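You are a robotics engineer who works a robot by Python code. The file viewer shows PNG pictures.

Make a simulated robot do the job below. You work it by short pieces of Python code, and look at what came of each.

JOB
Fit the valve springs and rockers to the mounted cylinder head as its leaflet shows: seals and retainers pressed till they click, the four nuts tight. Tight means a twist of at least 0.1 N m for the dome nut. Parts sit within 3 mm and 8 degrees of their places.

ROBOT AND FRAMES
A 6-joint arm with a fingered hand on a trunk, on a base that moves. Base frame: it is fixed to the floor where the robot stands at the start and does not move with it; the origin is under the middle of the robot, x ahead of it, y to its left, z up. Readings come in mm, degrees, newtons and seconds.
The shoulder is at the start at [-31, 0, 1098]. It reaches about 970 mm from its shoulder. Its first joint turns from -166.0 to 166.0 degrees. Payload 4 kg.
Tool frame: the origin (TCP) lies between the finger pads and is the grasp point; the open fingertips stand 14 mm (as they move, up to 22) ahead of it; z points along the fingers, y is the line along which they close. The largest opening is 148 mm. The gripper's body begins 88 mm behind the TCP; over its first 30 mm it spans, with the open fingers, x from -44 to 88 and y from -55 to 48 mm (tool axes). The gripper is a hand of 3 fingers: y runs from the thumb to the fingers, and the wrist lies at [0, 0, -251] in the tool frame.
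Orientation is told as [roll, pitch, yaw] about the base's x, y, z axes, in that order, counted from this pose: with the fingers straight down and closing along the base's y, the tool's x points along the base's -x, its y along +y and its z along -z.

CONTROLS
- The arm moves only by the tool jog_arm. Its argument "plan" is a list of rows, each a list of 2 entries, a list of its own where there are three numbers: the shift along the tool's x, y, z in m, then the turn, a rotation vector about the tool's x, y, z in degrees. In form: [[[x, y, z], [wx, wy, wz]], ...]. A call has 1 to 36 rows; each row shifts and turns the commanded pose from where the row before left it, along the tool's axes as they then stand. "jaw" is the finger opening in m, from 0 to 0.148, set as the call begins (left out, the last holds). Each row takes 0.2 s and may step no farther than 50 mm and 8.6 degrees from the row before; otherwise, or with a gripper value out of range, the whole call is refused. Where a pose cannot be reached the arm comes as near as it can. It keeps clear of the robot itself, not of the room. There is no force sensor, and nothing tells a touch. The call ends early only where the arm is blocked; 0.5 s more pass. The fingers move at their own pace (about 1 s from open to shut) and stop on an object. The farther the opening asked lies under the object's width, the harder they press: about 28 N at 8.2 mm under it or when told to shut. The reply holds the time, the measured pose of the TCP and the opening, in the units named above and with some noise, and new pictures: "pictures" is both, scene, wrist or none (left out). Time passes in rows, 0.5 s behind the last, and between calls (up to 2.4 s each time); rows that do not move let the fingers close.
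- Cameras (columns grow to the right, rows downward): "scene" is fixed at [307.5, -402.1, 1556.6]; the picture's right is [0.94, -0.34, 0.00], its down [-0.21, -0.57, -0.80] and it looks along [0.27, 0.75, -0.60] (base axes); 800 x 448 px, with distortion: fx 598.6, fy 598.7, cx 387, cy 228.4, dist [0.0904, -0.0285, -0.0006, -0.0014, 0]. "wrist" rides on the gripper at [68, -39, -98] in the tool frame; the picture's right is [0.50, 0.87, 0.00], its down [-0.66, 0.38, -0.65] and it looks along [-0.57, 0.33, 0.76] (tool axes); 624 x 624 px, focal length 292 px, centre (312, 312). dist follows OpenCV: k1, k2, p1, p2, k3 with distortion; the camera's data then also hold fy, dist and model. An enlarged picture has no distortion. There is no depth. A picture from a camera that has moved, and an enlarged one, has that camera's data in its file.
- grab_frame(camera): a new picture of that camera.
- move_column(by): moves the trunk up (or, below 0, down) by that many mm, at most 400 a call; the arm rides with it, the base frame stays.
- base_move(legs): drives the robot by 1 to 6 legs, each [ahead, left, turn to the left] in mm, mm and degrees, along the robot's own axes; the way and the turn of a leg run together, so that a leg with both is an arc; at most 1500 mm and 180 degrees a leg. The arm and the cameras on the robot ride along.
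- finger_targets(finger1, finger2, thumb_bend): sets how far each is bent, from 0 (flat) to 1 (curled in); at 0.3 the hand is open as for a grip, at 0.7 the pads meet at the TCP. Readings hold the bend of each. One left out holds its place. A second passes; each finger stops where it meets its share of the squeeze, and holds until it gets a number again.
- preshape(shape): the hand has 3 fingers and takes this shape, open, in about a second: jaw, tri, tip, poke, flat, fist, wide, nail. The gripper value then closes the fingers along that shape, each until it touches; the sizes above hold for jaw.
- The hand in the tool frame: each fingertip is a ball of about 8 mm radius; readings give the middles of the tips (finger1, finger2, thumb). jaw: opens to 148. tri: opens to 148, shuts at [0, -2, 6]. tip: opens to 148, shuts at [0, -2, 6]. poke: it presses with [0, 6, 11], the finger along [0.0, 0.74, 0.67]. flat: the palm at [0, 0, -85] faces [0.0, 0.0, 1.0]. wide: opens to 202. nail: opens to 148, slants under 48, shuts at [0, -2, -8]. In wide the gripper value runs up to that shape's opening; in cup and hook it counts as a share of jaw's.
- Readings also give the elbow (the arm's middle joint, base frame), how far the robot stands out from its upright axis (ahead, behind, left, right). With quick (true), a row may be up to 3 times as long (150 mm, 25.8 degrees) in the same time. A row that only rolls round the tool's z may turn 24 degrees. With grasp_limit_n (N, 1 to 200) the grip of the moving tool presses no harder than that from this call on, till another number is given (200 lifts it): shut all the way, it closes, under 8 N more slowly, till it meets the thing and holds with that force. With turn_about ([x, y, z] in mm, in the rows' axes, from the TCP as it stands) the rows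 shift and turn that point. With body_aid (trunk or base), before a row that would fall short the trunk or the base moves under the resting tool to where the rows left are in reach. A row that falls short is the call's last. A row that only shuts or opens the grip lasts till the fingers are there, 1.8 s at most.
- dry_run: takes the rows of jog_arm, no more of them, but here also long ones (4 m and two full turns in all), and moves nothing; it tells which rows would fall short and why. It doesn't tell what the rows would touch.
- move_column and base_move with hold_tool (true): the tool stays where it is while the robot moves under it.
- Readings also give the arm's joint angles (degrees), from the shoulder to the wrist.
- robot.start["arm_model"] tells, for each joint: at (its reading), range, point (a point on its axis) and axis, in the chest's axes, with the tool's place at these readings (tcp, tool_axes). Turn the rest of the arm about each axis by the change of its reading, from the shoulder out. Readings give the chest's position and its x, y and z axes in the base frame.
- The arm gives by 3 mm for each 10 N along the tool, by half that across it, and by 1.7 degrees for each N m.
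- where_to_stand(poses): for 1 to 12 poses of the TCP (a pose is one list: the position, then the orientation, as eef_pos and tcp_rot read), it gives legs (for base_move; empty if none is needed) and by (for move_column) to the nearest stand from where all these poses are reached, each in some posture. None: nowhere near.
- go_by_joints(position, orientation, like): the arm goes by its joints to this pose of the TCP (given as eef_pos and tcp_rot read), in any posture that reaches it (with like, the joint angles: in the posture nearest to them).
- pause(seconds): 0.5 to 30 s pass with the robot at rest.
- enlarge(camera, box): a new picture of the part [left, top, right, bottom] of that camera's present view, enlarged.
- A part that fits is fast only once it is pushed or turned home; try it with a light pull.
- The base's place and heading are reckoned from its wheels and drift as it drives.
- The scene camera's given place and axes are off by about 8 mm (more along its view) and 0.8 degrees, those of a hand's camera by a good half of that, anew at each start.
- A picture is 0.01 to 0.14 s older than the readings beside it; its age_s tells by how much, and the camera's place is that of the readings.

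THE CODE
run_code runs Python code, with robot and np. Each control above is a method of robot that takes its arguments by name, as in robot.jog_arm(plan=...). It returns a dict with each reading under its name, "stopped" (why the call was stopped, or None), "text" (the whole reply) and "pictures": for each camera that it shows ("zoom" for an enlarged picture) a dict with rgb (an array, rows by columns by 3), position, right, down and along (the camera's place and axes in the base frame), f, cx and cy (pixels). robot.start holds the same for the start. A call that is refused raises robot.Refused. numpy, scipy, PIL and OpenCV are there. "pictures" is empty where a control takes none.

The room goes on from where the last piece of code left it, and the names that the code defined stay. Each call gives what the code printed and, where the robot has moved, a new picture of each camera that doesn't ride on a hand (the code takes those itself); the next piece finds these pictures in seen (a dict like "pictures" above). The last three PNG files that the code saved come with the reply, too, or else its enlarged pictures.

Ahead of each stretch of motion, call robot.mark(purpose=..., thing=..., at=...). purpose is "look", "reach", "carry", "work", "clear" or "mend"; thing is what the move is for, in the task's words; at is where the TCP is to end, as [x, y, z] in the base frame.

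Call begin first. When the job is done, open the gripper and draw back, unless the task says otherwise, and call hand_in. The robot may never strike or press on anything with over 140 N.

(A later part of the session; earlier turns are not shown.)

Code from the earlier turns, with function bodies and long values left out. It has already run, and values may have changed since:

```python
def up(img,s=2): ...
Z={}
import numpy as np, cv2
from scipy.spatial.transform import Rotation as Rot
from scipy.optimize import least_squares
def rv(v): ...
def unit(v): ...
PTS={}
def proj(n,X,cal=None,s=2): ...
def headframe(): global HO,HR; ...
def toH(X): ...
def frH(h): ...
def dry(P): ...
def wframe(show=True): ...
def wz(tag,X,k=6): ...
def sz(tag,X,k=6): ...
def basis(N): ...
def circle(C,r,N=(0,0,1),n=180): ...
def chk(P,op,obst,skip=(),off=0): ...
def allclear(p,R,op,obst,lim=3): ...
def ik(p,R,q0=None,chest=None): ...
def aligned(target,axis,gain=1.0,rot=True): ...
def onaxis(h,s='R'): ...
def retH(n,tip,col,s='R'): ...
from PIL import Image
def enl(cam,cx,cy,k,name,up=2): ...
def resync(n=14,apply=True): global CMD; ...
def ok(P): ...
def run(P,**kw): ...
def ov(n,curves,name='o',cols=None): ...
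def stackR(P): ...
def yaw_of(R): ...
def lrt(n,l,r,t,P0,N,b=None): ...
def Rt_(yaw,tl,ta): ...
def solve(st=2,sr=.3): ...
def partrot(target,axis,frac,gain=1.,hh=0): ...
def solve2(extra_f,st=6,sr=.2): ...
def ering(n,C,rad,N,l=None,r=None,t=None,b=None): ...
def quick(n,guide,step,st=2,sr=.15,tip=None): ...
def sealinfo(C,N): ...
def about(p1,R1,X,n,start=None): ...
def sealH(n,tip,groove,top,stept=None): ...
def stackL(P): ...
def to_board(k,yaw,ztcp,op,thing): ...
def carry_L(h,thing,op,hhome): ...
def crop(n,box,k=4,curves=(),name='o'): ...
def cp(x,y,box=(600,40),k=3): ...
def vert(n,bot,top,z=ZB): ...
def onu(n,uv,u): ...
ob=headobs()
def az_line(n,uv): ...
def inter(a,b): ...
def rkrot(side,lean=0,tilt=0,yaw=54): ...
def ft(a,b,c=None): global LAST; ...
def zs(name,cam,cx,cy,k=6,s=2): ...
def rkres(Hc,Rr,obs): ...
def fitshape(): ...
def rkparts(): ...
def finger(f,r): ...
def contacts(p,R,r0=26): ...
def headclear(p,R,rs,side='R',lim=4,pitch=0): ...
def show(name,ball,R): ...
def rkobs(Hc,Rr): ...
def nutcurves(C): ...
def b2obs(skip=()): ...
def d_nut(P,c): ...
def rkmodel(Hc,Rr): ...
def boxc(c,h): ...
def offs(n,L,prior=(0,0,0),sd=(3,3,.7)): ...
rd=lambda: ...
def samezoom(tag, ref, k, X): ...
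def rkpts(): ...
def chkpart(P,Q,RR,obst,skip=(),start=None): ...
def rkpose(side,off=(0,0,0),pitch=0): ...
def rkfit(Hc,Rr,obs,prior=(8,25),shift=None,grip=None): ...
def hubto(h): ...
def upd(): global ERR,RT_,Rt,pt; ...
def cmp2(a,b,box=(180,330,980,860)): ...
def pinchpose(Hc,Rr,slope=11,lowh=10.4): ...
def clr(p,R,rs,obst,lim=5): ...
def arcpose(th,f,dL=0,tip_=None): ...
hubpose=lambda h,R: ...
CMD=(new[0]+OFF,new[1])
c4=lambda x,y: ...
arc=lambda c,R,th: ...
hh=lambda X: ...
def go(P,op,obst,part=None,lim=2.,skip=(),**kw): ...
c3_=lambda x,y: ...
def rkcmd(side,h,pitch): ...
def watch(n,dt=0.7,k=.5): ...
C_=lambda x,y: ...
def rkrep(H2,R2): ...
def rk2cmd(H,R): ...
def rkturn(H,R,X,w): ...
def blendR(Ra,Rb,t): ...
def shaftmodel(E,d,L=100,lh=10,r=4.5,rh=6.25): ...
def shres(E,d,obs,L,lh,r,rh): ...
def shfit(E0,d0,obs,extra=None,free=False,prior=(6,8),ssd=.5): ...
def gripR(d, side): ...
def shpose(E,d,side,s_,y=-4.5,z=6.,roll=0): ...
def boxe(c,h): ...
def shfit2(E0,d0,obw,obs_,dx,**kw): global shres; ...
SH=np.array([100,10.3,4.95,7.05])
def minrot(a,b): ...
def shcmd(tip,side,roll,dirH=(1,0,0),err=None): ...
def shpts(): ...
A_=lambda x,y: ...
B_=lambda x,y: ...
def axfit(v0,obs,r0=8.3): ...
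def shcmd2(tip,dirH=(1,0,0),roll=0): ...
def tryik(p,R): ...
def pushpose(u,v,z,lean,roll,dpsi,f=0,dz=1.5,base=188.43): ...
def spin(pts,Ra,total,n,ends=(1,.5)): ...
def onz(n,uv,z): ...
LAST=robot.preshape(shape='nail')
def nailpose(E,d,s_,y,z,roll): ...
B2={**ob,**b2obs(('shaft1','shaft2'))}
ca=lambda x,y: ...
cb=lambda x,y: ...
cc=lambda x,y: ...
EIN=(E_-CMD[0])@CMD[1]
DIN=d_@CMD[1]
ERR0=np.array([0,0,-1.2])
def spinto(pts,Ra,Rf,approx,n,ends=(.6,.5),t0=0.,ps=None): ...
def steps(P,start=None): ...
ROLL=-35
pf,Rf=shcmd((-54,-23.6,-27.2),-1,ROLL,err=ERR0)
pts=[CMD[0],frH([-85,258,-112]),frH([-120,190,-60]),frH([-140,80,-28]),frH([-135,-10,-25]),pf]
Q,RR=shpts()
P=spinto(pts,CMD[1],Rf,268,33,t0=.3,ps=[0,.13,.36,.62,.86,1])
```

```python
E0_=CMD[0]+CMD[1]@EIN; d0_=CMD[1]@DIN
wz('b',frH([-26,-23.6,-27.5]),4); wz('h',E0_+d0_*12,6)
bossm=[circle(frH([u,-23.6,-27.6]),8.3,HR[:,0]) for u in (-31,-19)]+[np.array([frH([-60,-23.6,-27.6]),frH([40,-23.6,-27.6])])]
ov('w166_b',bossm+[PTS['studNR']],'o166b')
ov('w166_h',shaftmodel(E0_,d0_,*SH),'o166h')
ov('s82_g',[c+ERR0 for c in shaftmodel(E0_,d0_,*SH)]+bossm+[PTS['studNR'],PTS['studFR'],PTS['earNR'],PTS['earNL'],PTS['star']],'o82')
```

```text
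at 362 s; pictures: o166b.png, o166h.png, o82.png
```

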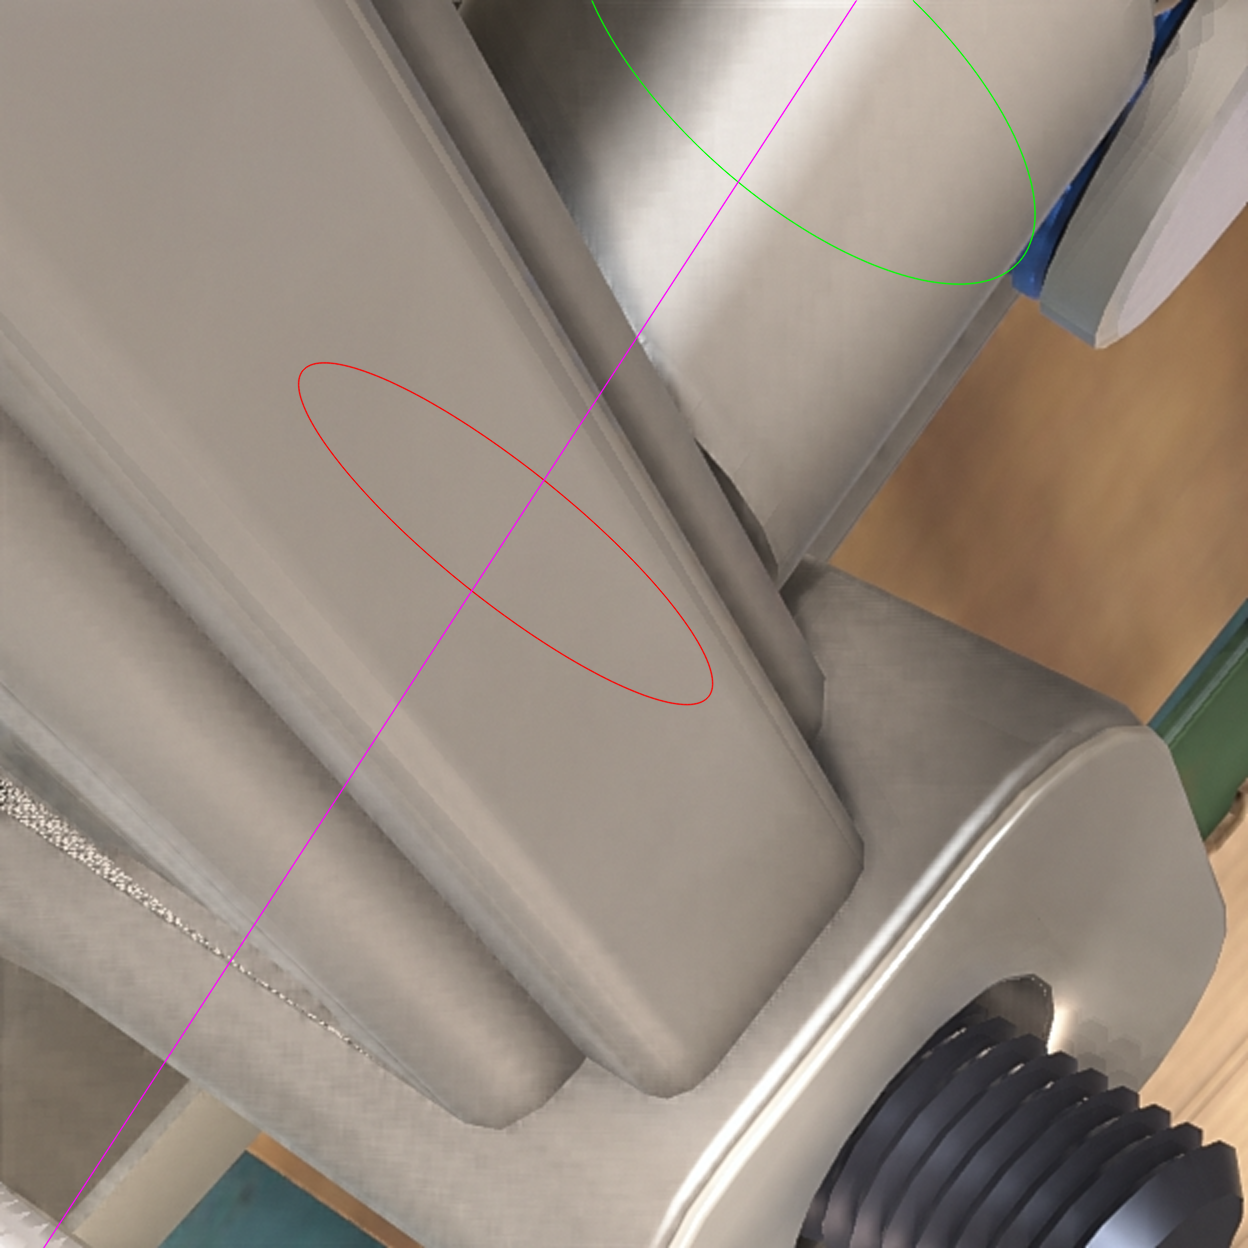

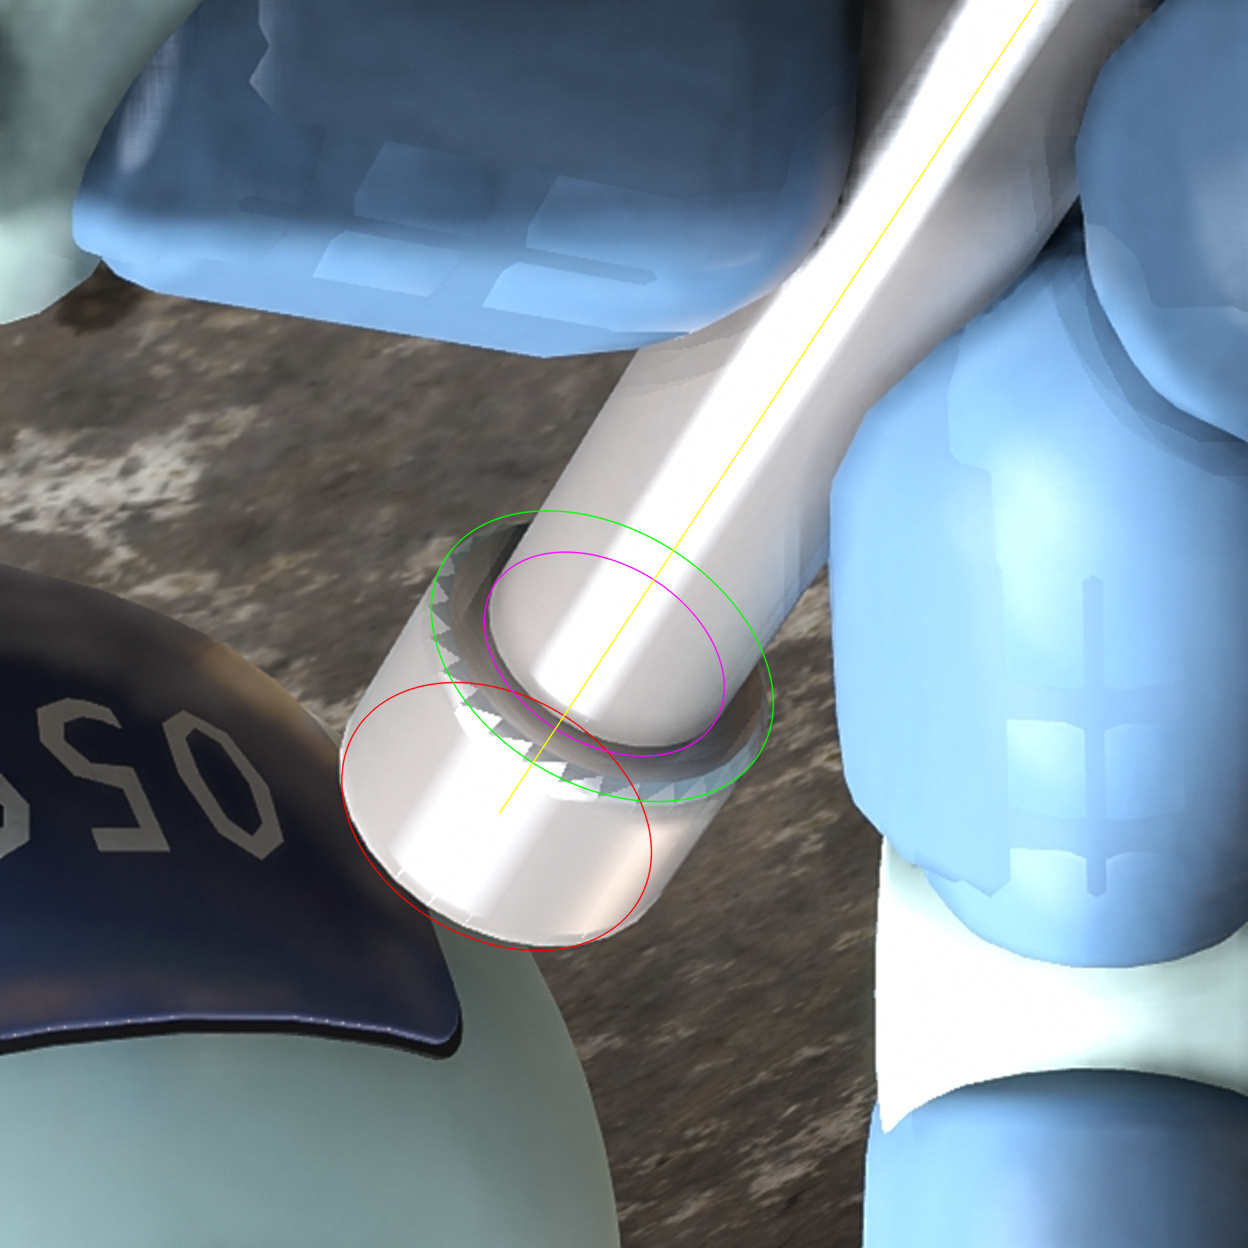

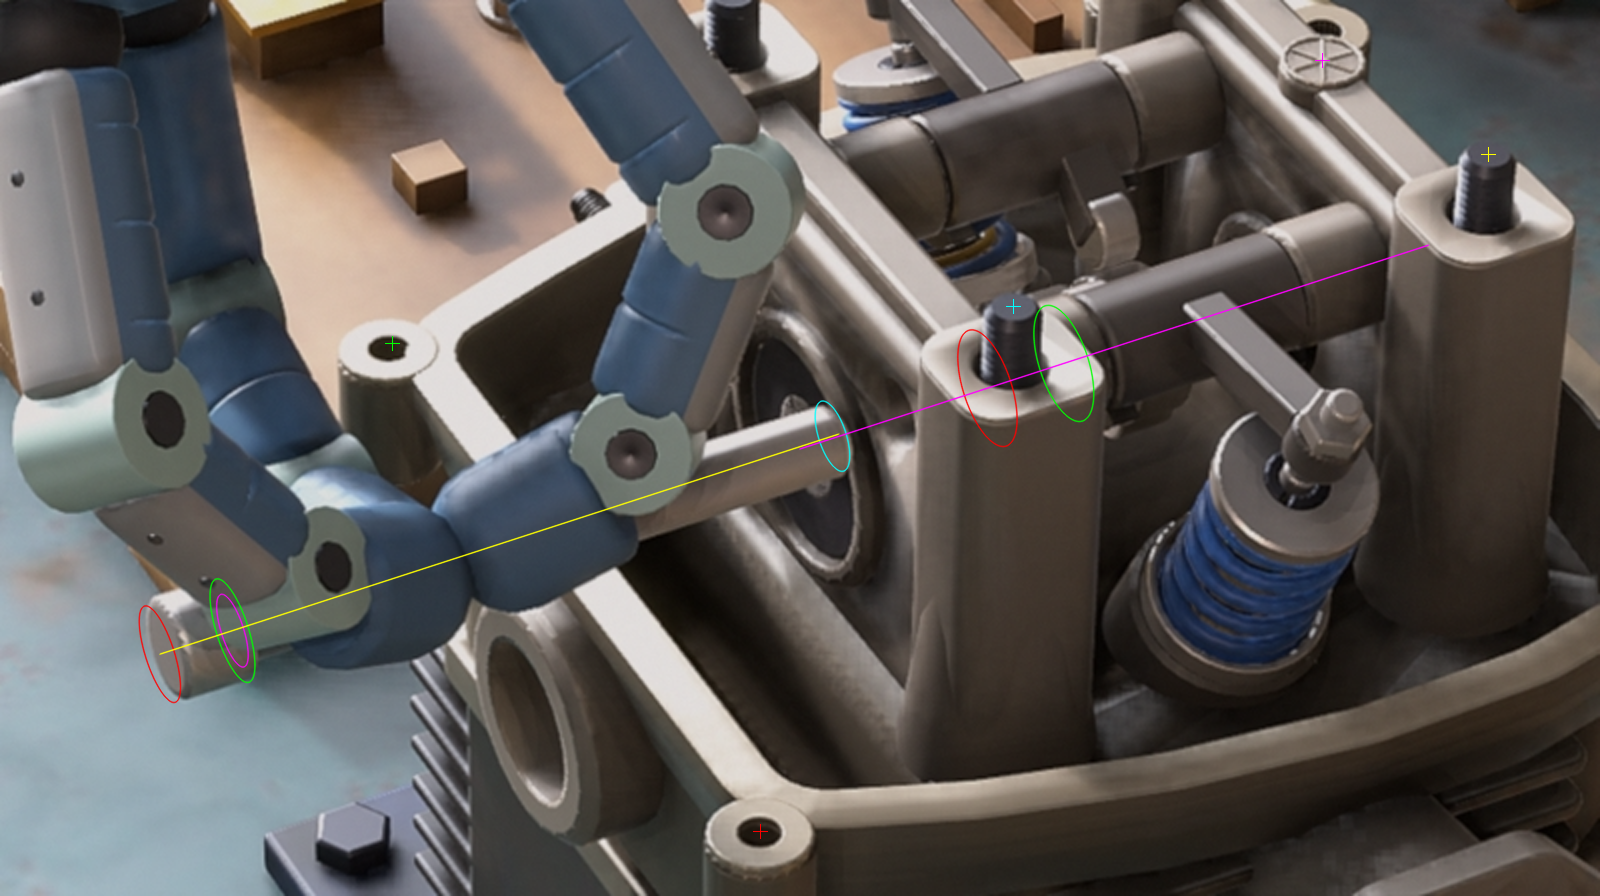

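```python
crop('s82_g',(620,340,920,600),4,[],'c82t')
crop('s82_g',(1030,170,1430,450),3,[],'c82b')
wz('s',PTS['studNR'],5)
a=np.ascontiguousarray(up(Z['s82_g']['rgb'])).astype(np.uint8)[560:720,120:320]
a=cv2.resize(a,None,fx=4,fy=4,interpolation=cv2.INTER_CUBIC)
b=np.ascontiguousarray(up(Z['w166_s']['rgb'])).astype(np.uint8); q=proj('w166_s',PTS['studNR']); print(q)
x0,y0=int(q[0]-400),int(q[1]-320); b=b[y0:y0+640,x0:x0+800].copy(); cv2.drawMarker(b,(400,320),(255,0,0),cv2.MARKER_CROSS,12,1); print(x0,y0)
Image.fromarray(np.hstack([a,b])).save('c82h.png')
```

```text
[624.2  624.55]
224 304
at 362 s; pictures: c82b.png, w166_s.png, c82h.png
```

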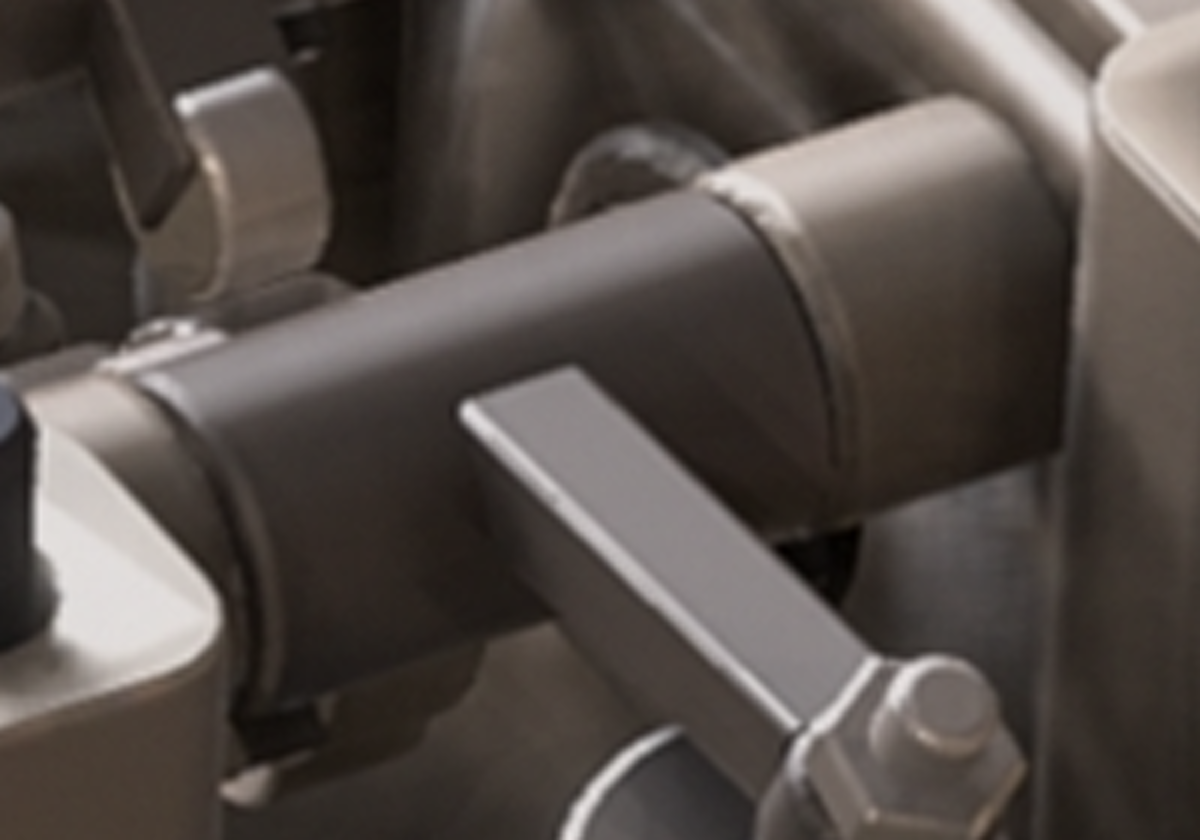

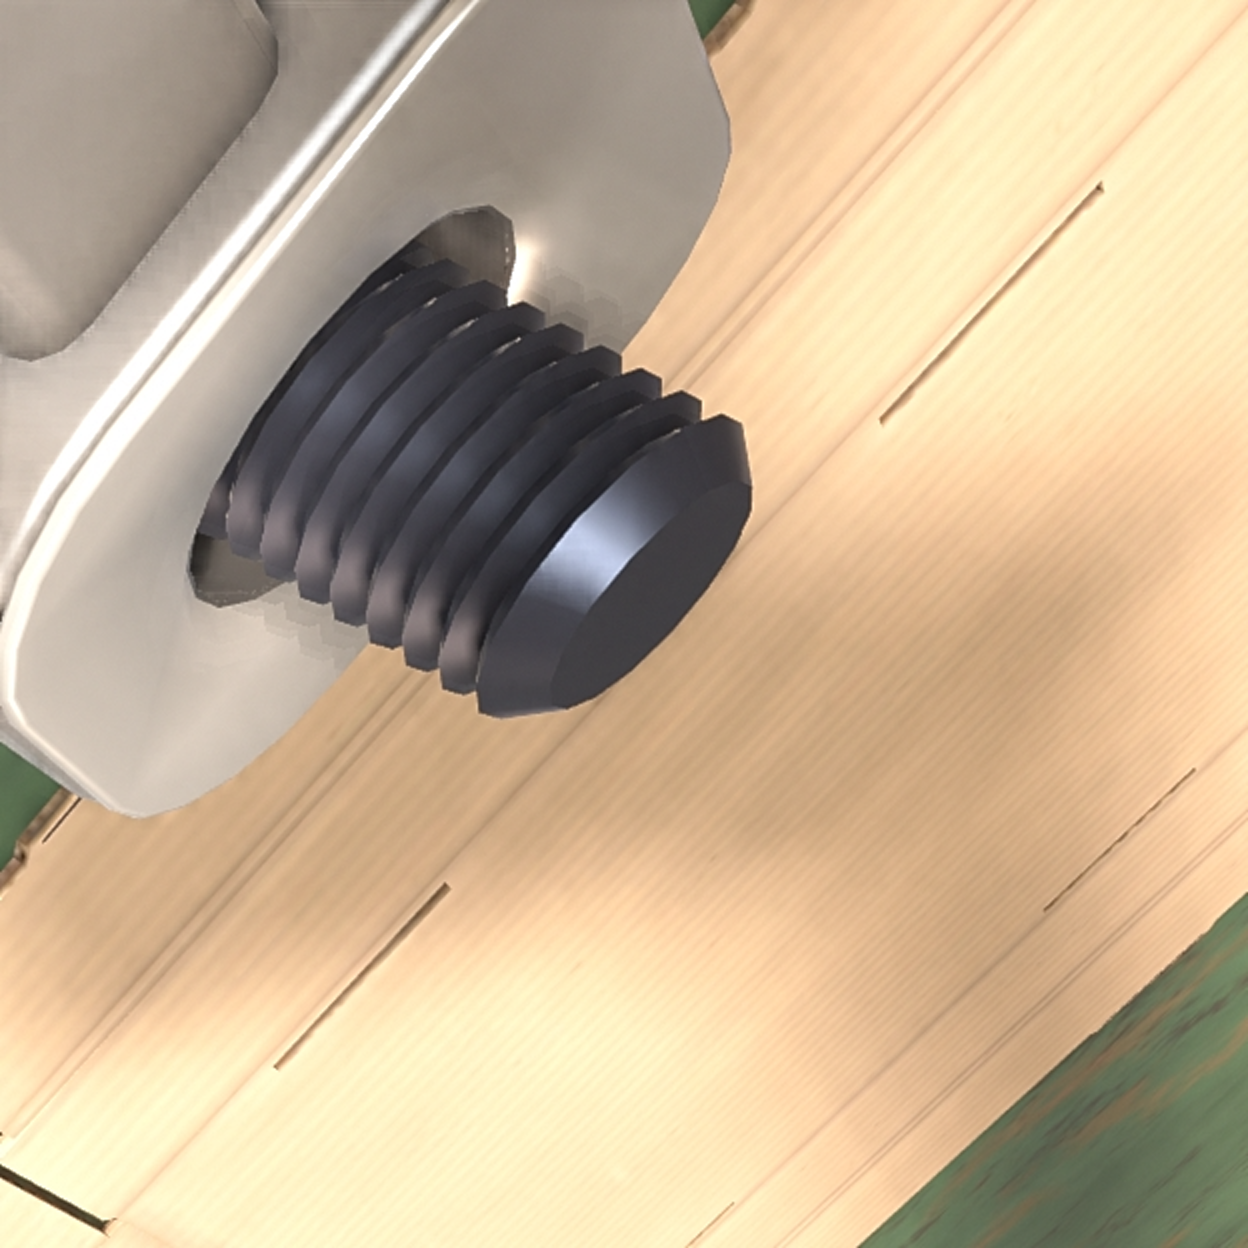

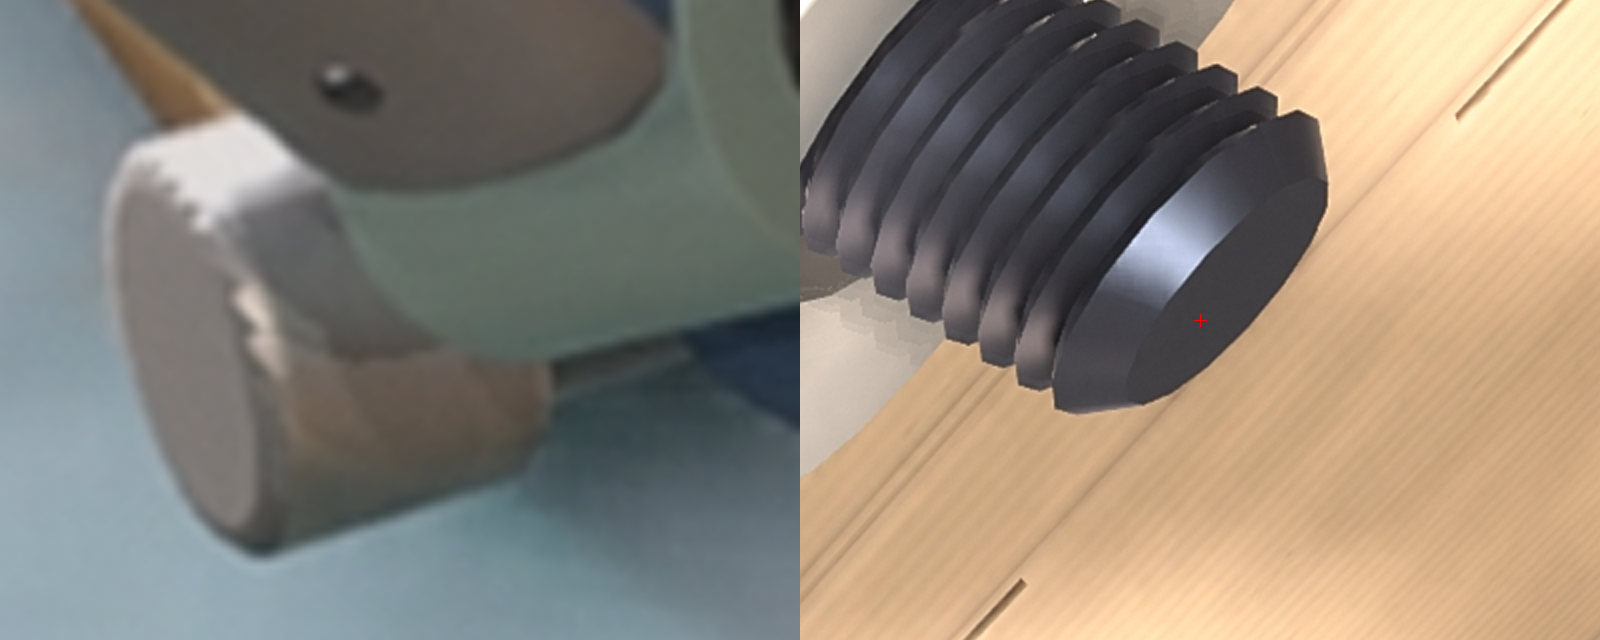

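View /workdir/runs/start0/c82t.png

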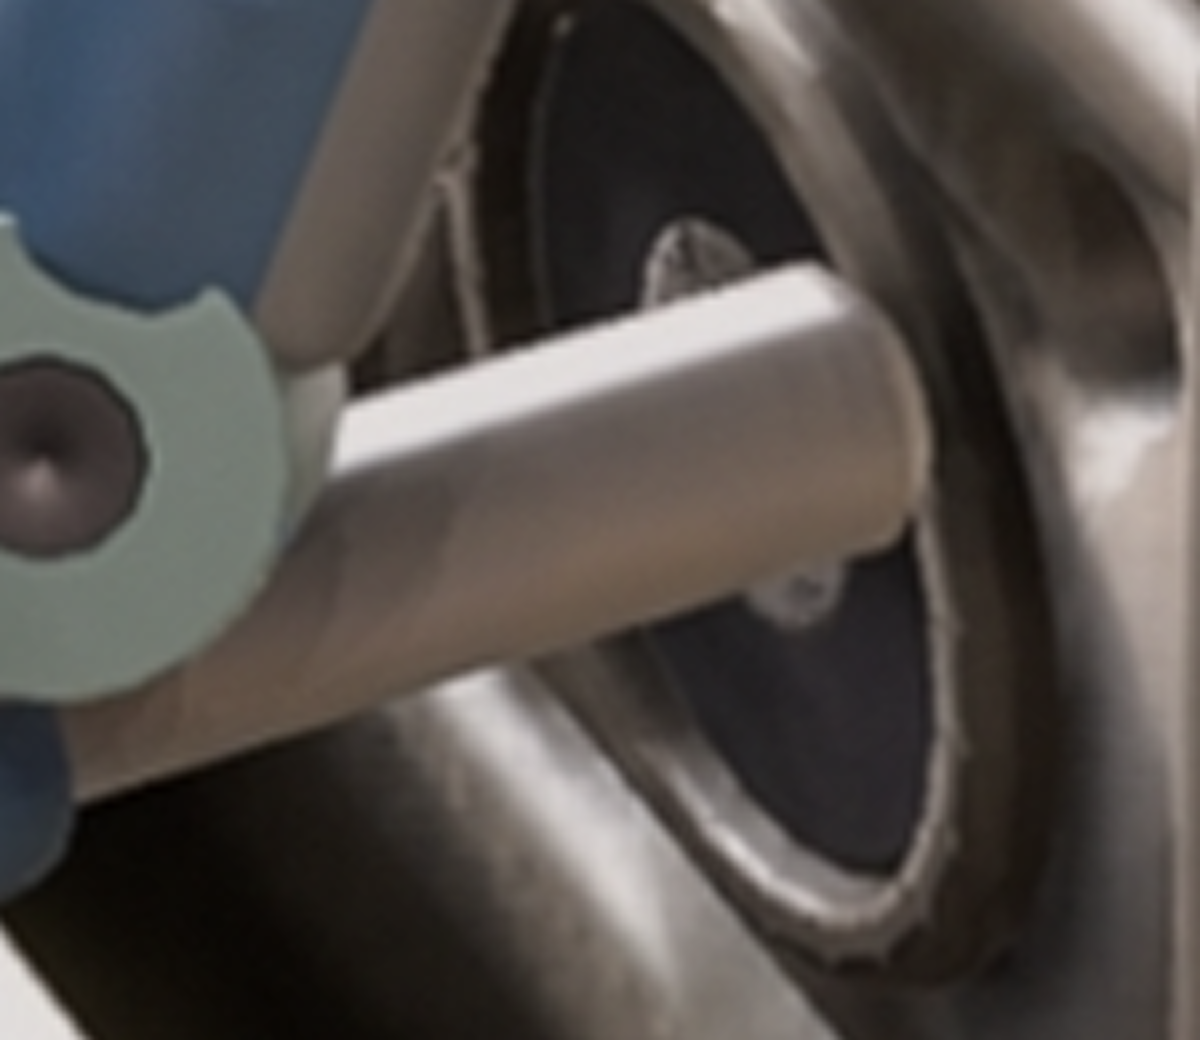

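```python
def jfit(shw,shs,axw,axs,ptw,v0=-23.6,z0=-27.6,sax=.4,rb=8.3):
    p,R=CMD; a,b=basis(DIN)
    def mod(x):
        W=rv(x[3:6]); Ei=EIN+x[6:9]; Di=unit(DIN+np.radians(x[9])*a+np.radians(x[10])*b); return W,Ei,Di
    def f(x):
        W,Ei,Di=mod(x); dx=x[:3]; back=lambda X:p+W.T@(X-p-dx); A0=frH([0,v0+x[11],z0+x[12]])
        r=[shres(p+R@Ei,R@Di,shw,*SH)/2,shres(p+dx+W@R@Ei,W@R@Di,shs,*SH)/1.]
        if axw: r.append(shres(back(A0),W.T@HR[:,0],axw,100,10,rb+x[13],7)/4)
        if axs: r.append(shres(A0,HR[:,0],axs,100,10,rb+x[13],7)/1.)
        for n,X,uv,s in ptw: r.append((proj(n,back(X))-uv)/s)
        return np.r_[np.concatenate(r),(dx-rd())/1.5,x[3:6]/.3,x[6:9]/1.5,x[9:11]/3,x[11:13]/sax,x[13]/.3]
    s=least_squares(f,np.zeros(14)); x=s.x; W,Ei,Di=mod(x); sd=np.sqrt(np.diag(np.linalg.inv(s.jac.T@s.jac)))
    print('res',s.fun[:-14].round(1)); print('dx(H)',(x[:3]@HR).round(2),'dw',x[3:6].round(2),'axis',round(v0+x[11],2),round(z0+x[12],2),'rb',round(rb+x[13],2),'sd',sd.round(2))
    E=p+x[:3]+W@R@Ei; d=W@R@Di; print('EIN',Ei,'DIN',Di.round(3),'head',toH(E),'tip',toH(E+100*d),'dir',np.degrees(d@HR))
    return x[:3],W,Ei,Di,(v0+x[11],z0+x[12])
ct=lambda x,y:cp(x,y,(620,340),4); chh=lambda x,y:cp(x,y,(120,560),4); cb=lambda x,y:cp(x,y,(1030,170),3)
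S='s82_g'
shw=[('w166_a','sil',q) for q in [(608,490),(465,725),(258,1055),(160,1245),(772,603),(600,853),(442,1088)]]+[('w166_a','pt',(708,516),'tip')]+[('w166_h','sil',q) for q in [(637,350),(531,521),(828,568),(757,664)]]+[('w166_h','silh',q) for q in [(400,638),(690,852)]]+[('w166_h','circ',(560,718),'neck'),('w166_h','circ',(470,924),'end')]
shs=[(S,'sil',ct(*q)) for q in [(345,408),(560,338),(790,265),(80,803),(400,695),(720,597)]]+[(S,'circ',ct(927,400),'tip')]+[(S,'silh',chh(*q)) for q in [(200,125),(300,545),(500,482)]]+[(S,'pt',chh(183,348),0)]
axs=[(S,'sil',cb(*q)) for q in [(760,157),(920,100),(880,510),(1040,460),(40,388)]]
axw=[('w166_b','sil',q) for q in [(792,568),(1008,275),(1140,82)]]
ptw=[('w166_s',PTS['studNR'],np.array([651,596]),5)]
res=jfit(shw,shs,axw,axs,ptw)
```

```text
res [ 0.  -0.3  1.9 -5.8 -0.2 -0.3  1.1  2.1 -1.3  1.5  2.1  2.2  0.1  0.2 -0.9 -0.8 -0.1 -0.7  0.1  0.6  1.1 -0.7 -0.   1.2 -0.9 -0.3 -0.2 -3.   2.5 -0.1  0.7
 -0.8 -0.3  1.5 -0.3  0.5 -0.5 -1.8  0.9]
dx(H) [-0.67 -1.67  0.46] dw [ 0.05  0.82 -0.25] axis -23.05 -27.32 rb 8.7 sd [0.09 0.34 0.26 0.3  0.22 0.22 0.08 0.05 0.11 0.21 0.07 0.13 0.12 0.06]
EIN [-36.21  -4.57  -6.14] DIN [ 1.   -0.    0.04] head [-154.24  -25.35  -24.99] tip [-54.25 -25.05 -26.69] dir [57.29  0.17 -0.97]
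at 362 s; pictures: none, as the robot has not moved
```

```python
shw2=[o for o in shw if o[2] not in [(160,1245),(708,516)]]+[('w166_a','circ',(712,512),'tip')]
shs2=shs[:-1]+[(S,'circ',chh(108,250),'end')]
res=jfit(shw2,shs2,axw,axs,ptw,v0=-23.2,z0=-27.5,rb=8.5)
dxx,W,Ei,Di,ax=res; p,R=CMD
back=lambda X:p+(np.atleast_2d(X)-p-dxx)@W
holem=[circle(frH([u,ax[0],ax[1]]),5.7,HR[:,0]) for u in (-44,-41)]
crop(S,(620,340,1020,600),3,[p+dxx+(c-p)@W.T for c in shaftmodel(p+R@Ei,R@Di,*SH)][3:]+holem,'o82t')
ov('w166',shaftmodel(p+R@Ei,R@Di,*SH)+[back(c) for c in holem]+[back(circle(frH([u,22.85,-27.9]),7.05,HR[:,0])) for u in (-54.5,-45)]+[back(circle(frH([u,ax[0],ax[1]]),8.6,HR[:,0])) for u in (-25,-16)],'o166')
```

```text
res [ 0.1 -0.3  1.8  0.2  0.   1.3  0.9  1.4  2.4  0.3 -0.7 -1.   0.2 -0.5  0.2 -0.7  0.1  0.5  1.1 -0.6  0.1  1.9 -0.5 -0.6 -0.6  1.3 -0.3  0.8 -0.6 -0.4  1.5
 -0.3  0.5 -0.6  0.3 -0.2]
dx(H) [-0.81 -1.36 -0.09] dw [-0.07  0.27  0.1 ] axis -22.85 -27.5 rb 8.71 sd [0.09 0.36 0.27 0.3  0.24 0.23 0.08 0.05 0.12 0.23 0.08 0.14 0.13 0.06]
EIN [-35.7   -4.77  -6.65] DIN [1.   0.   0.05] head [-153.94  -24.8   -25.58] tip [-53.95 -24.71 -26.98] dir [57.29  0.05 -0.8 ]
at 362 s; pictures: o82t.png, o166.png
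```

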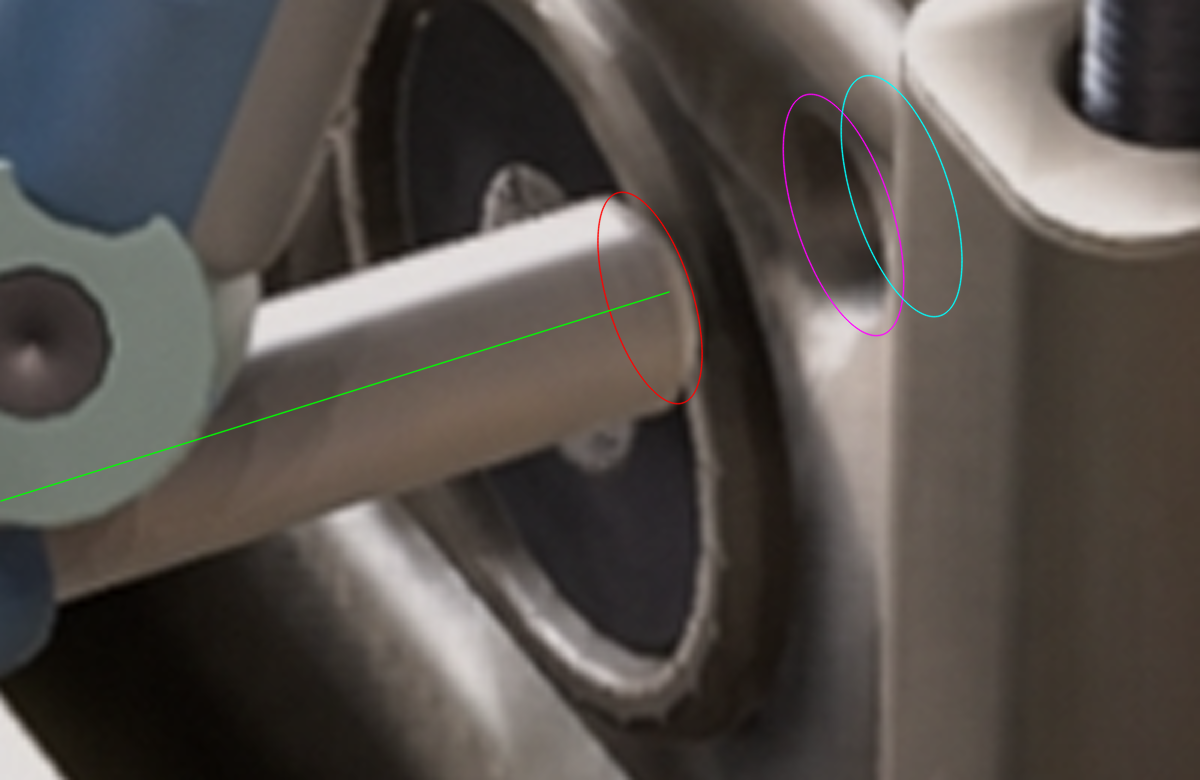

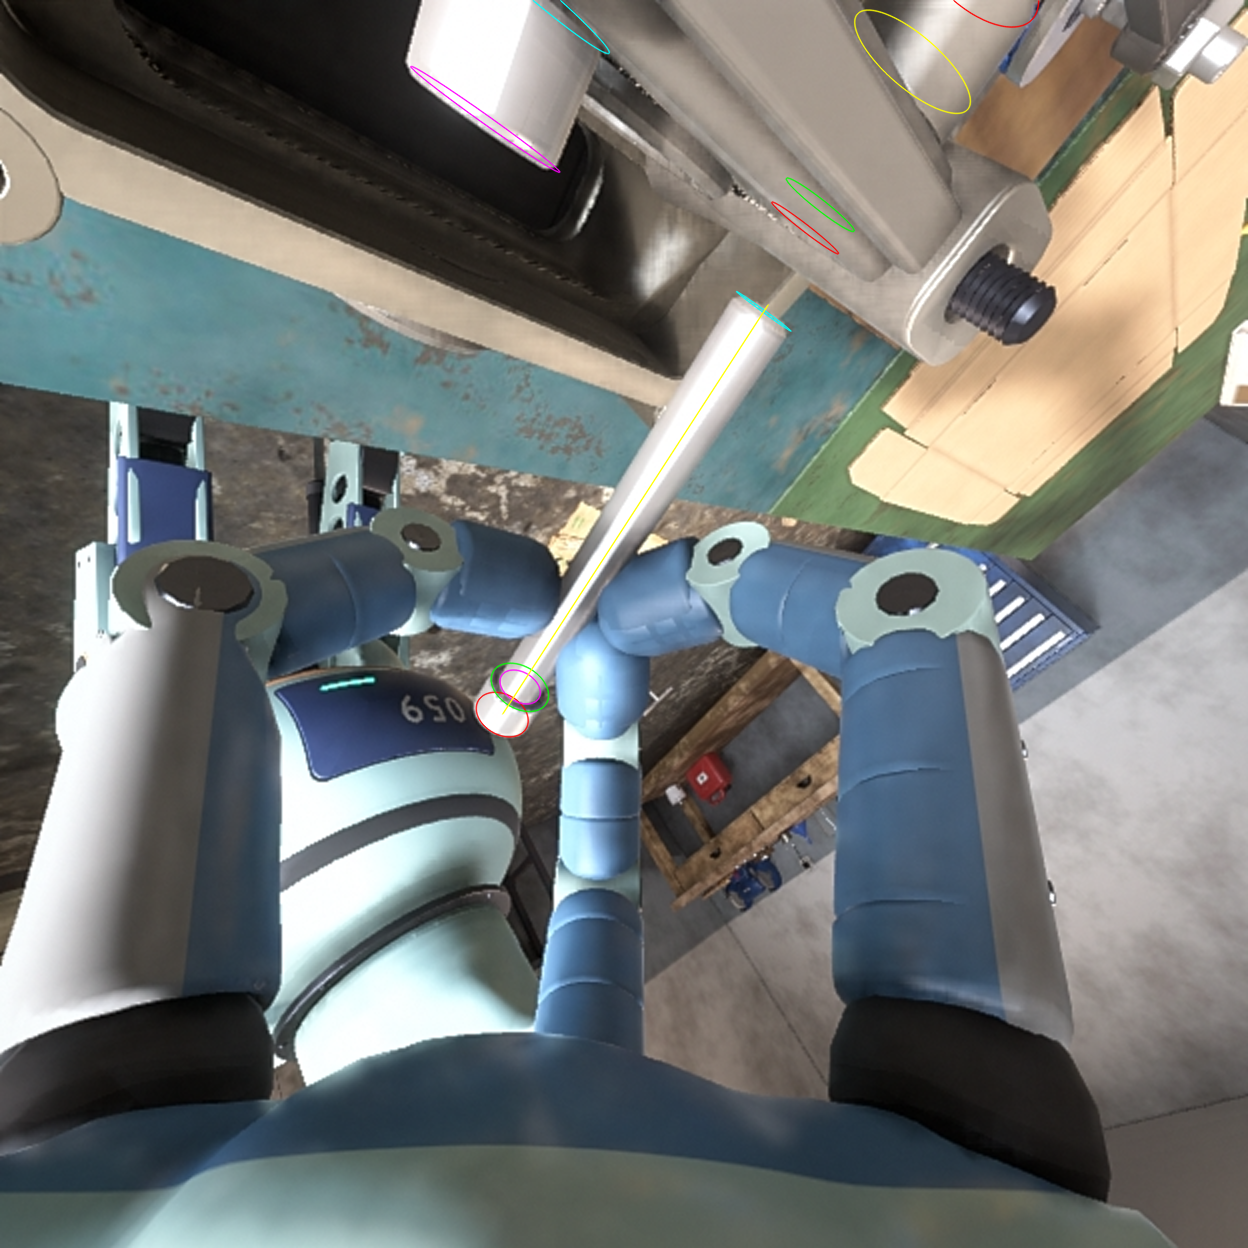

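```python
EIN,DIN=Ei,Di; ERR=dxx.copy(); Rt=W@CMD[1]; dR=W.copy()
robot.mark(purpose='work',thing='second rocker shaft',at=frH([-88,-29,-27]).round(0).tolist())
p1,R1=shcmd2((-46.5,-23.1,-27.3))
print((p1-CMD[0])@HR)
tipT=EIN+DIN*100
P=about(p1,R1,tipT,3)
r=go(P,10,ob)
print(LAST['fingertips'],rd()@HR)
wframe(False); wz('a',frH([-50,-23.6,-27.5]),3); sz('g',frH([-60,-23.6,-27.5]),6)
```

```text
[ 7.45  1.66 -1.21]
rows 3 least clearance (23.7, 'studNL:f3.0', 2)
t 362.5 pos [521.1 286.9 953.5] rot [35.1, 2.4, -169.9] grip 9.2 | meas-cmd (tool) [-1.47  0.08  1.56] [-0.05 -0.02 -0.17] stopped None
[[8.8, 5.6, -9.9], [-5.2, 5.1, -8.6], [-1.0, -15.5, -8.7]] [-0.25 -0.16 -1.09]
frame w167
s83_g
at 363 s; pictures: scene, w167_a.png, s83_g.png
```

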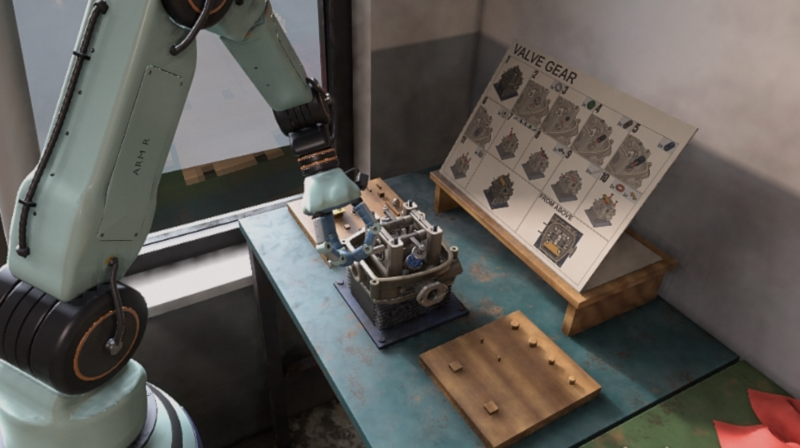

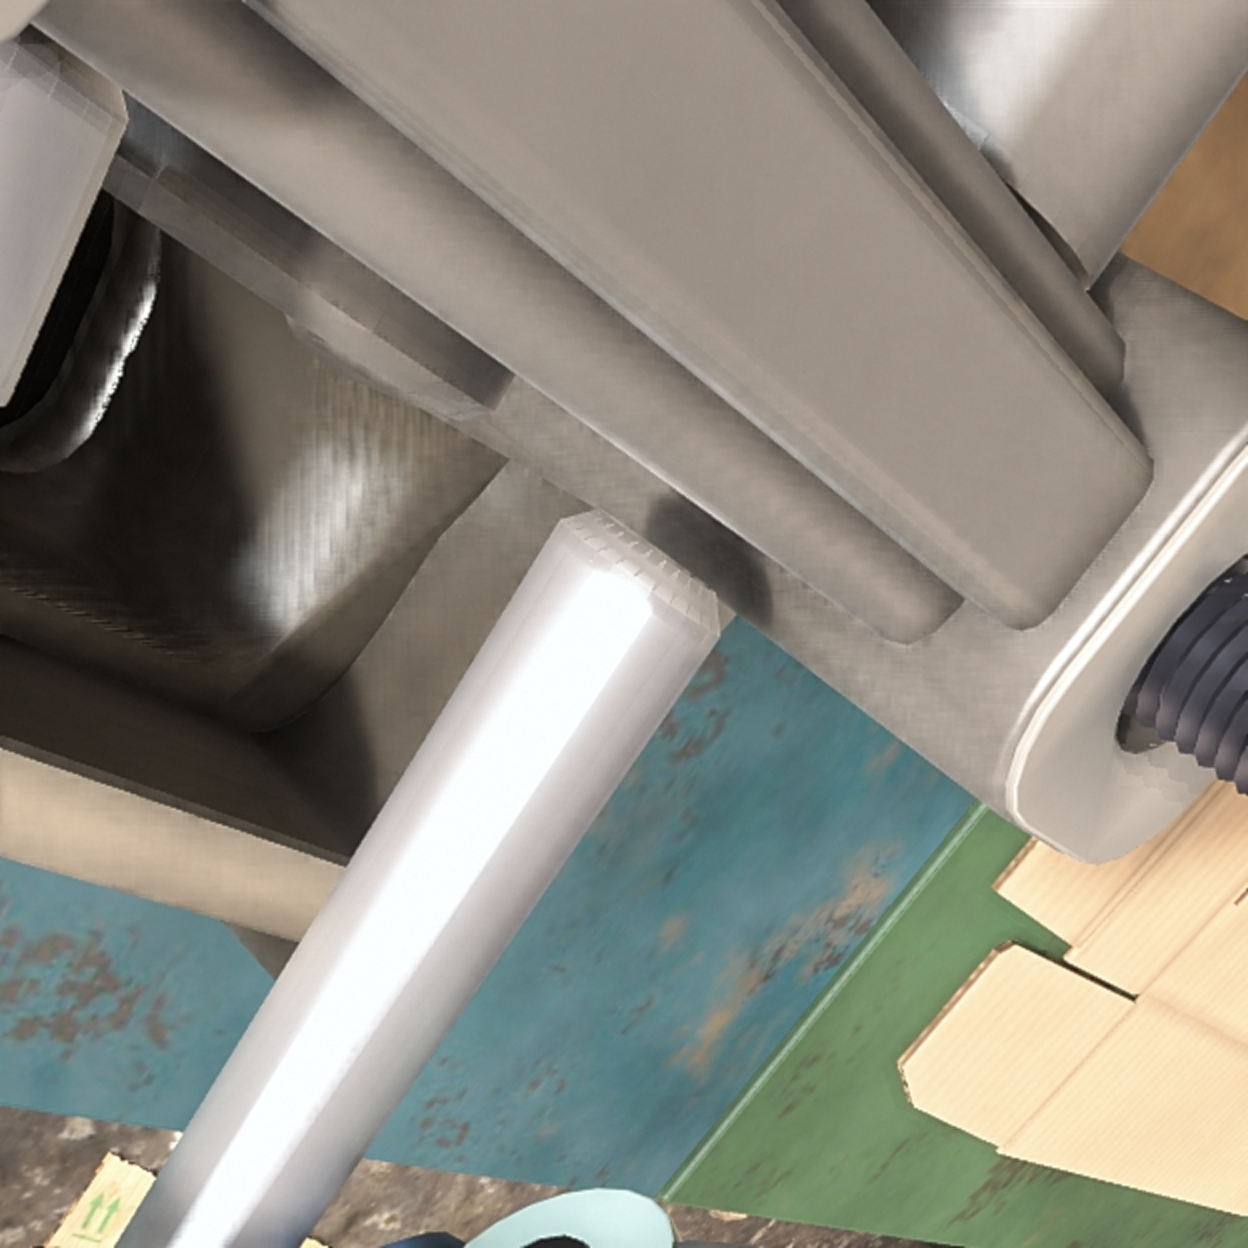

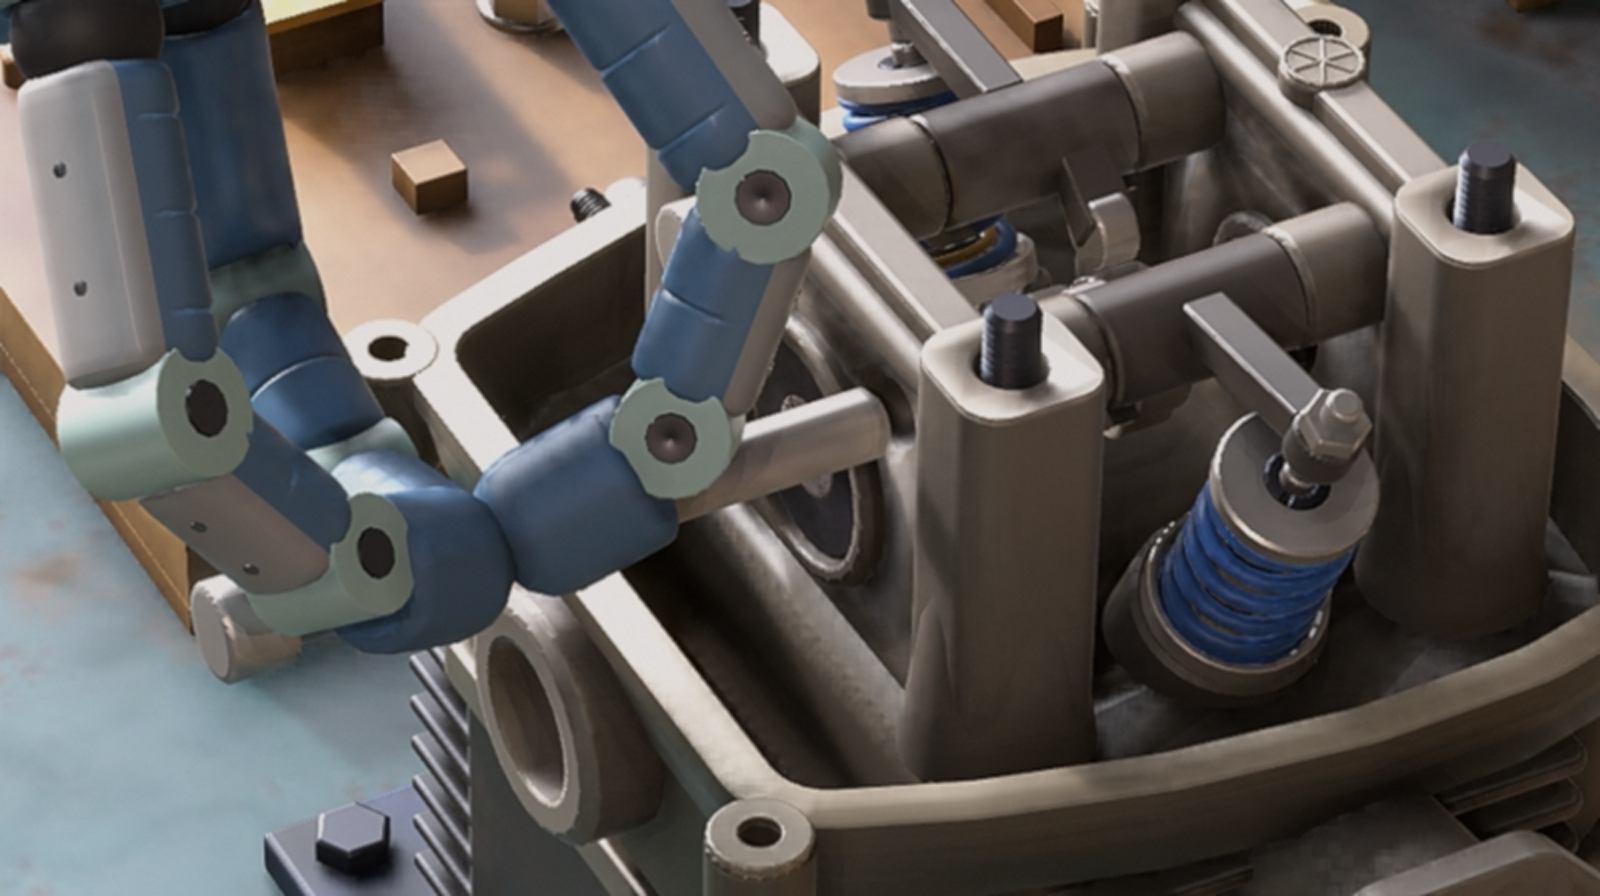

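```python
wz('s',PTS['studNR'],5)
crop('s83_g',(660,320,960,580),4,[],'c83t')
crop('s83_g',(160,540,360,700),4,[],'c83h')
```

```text
at 363 s; pictures: w167_s.png, c83t.png, c83h.png
```

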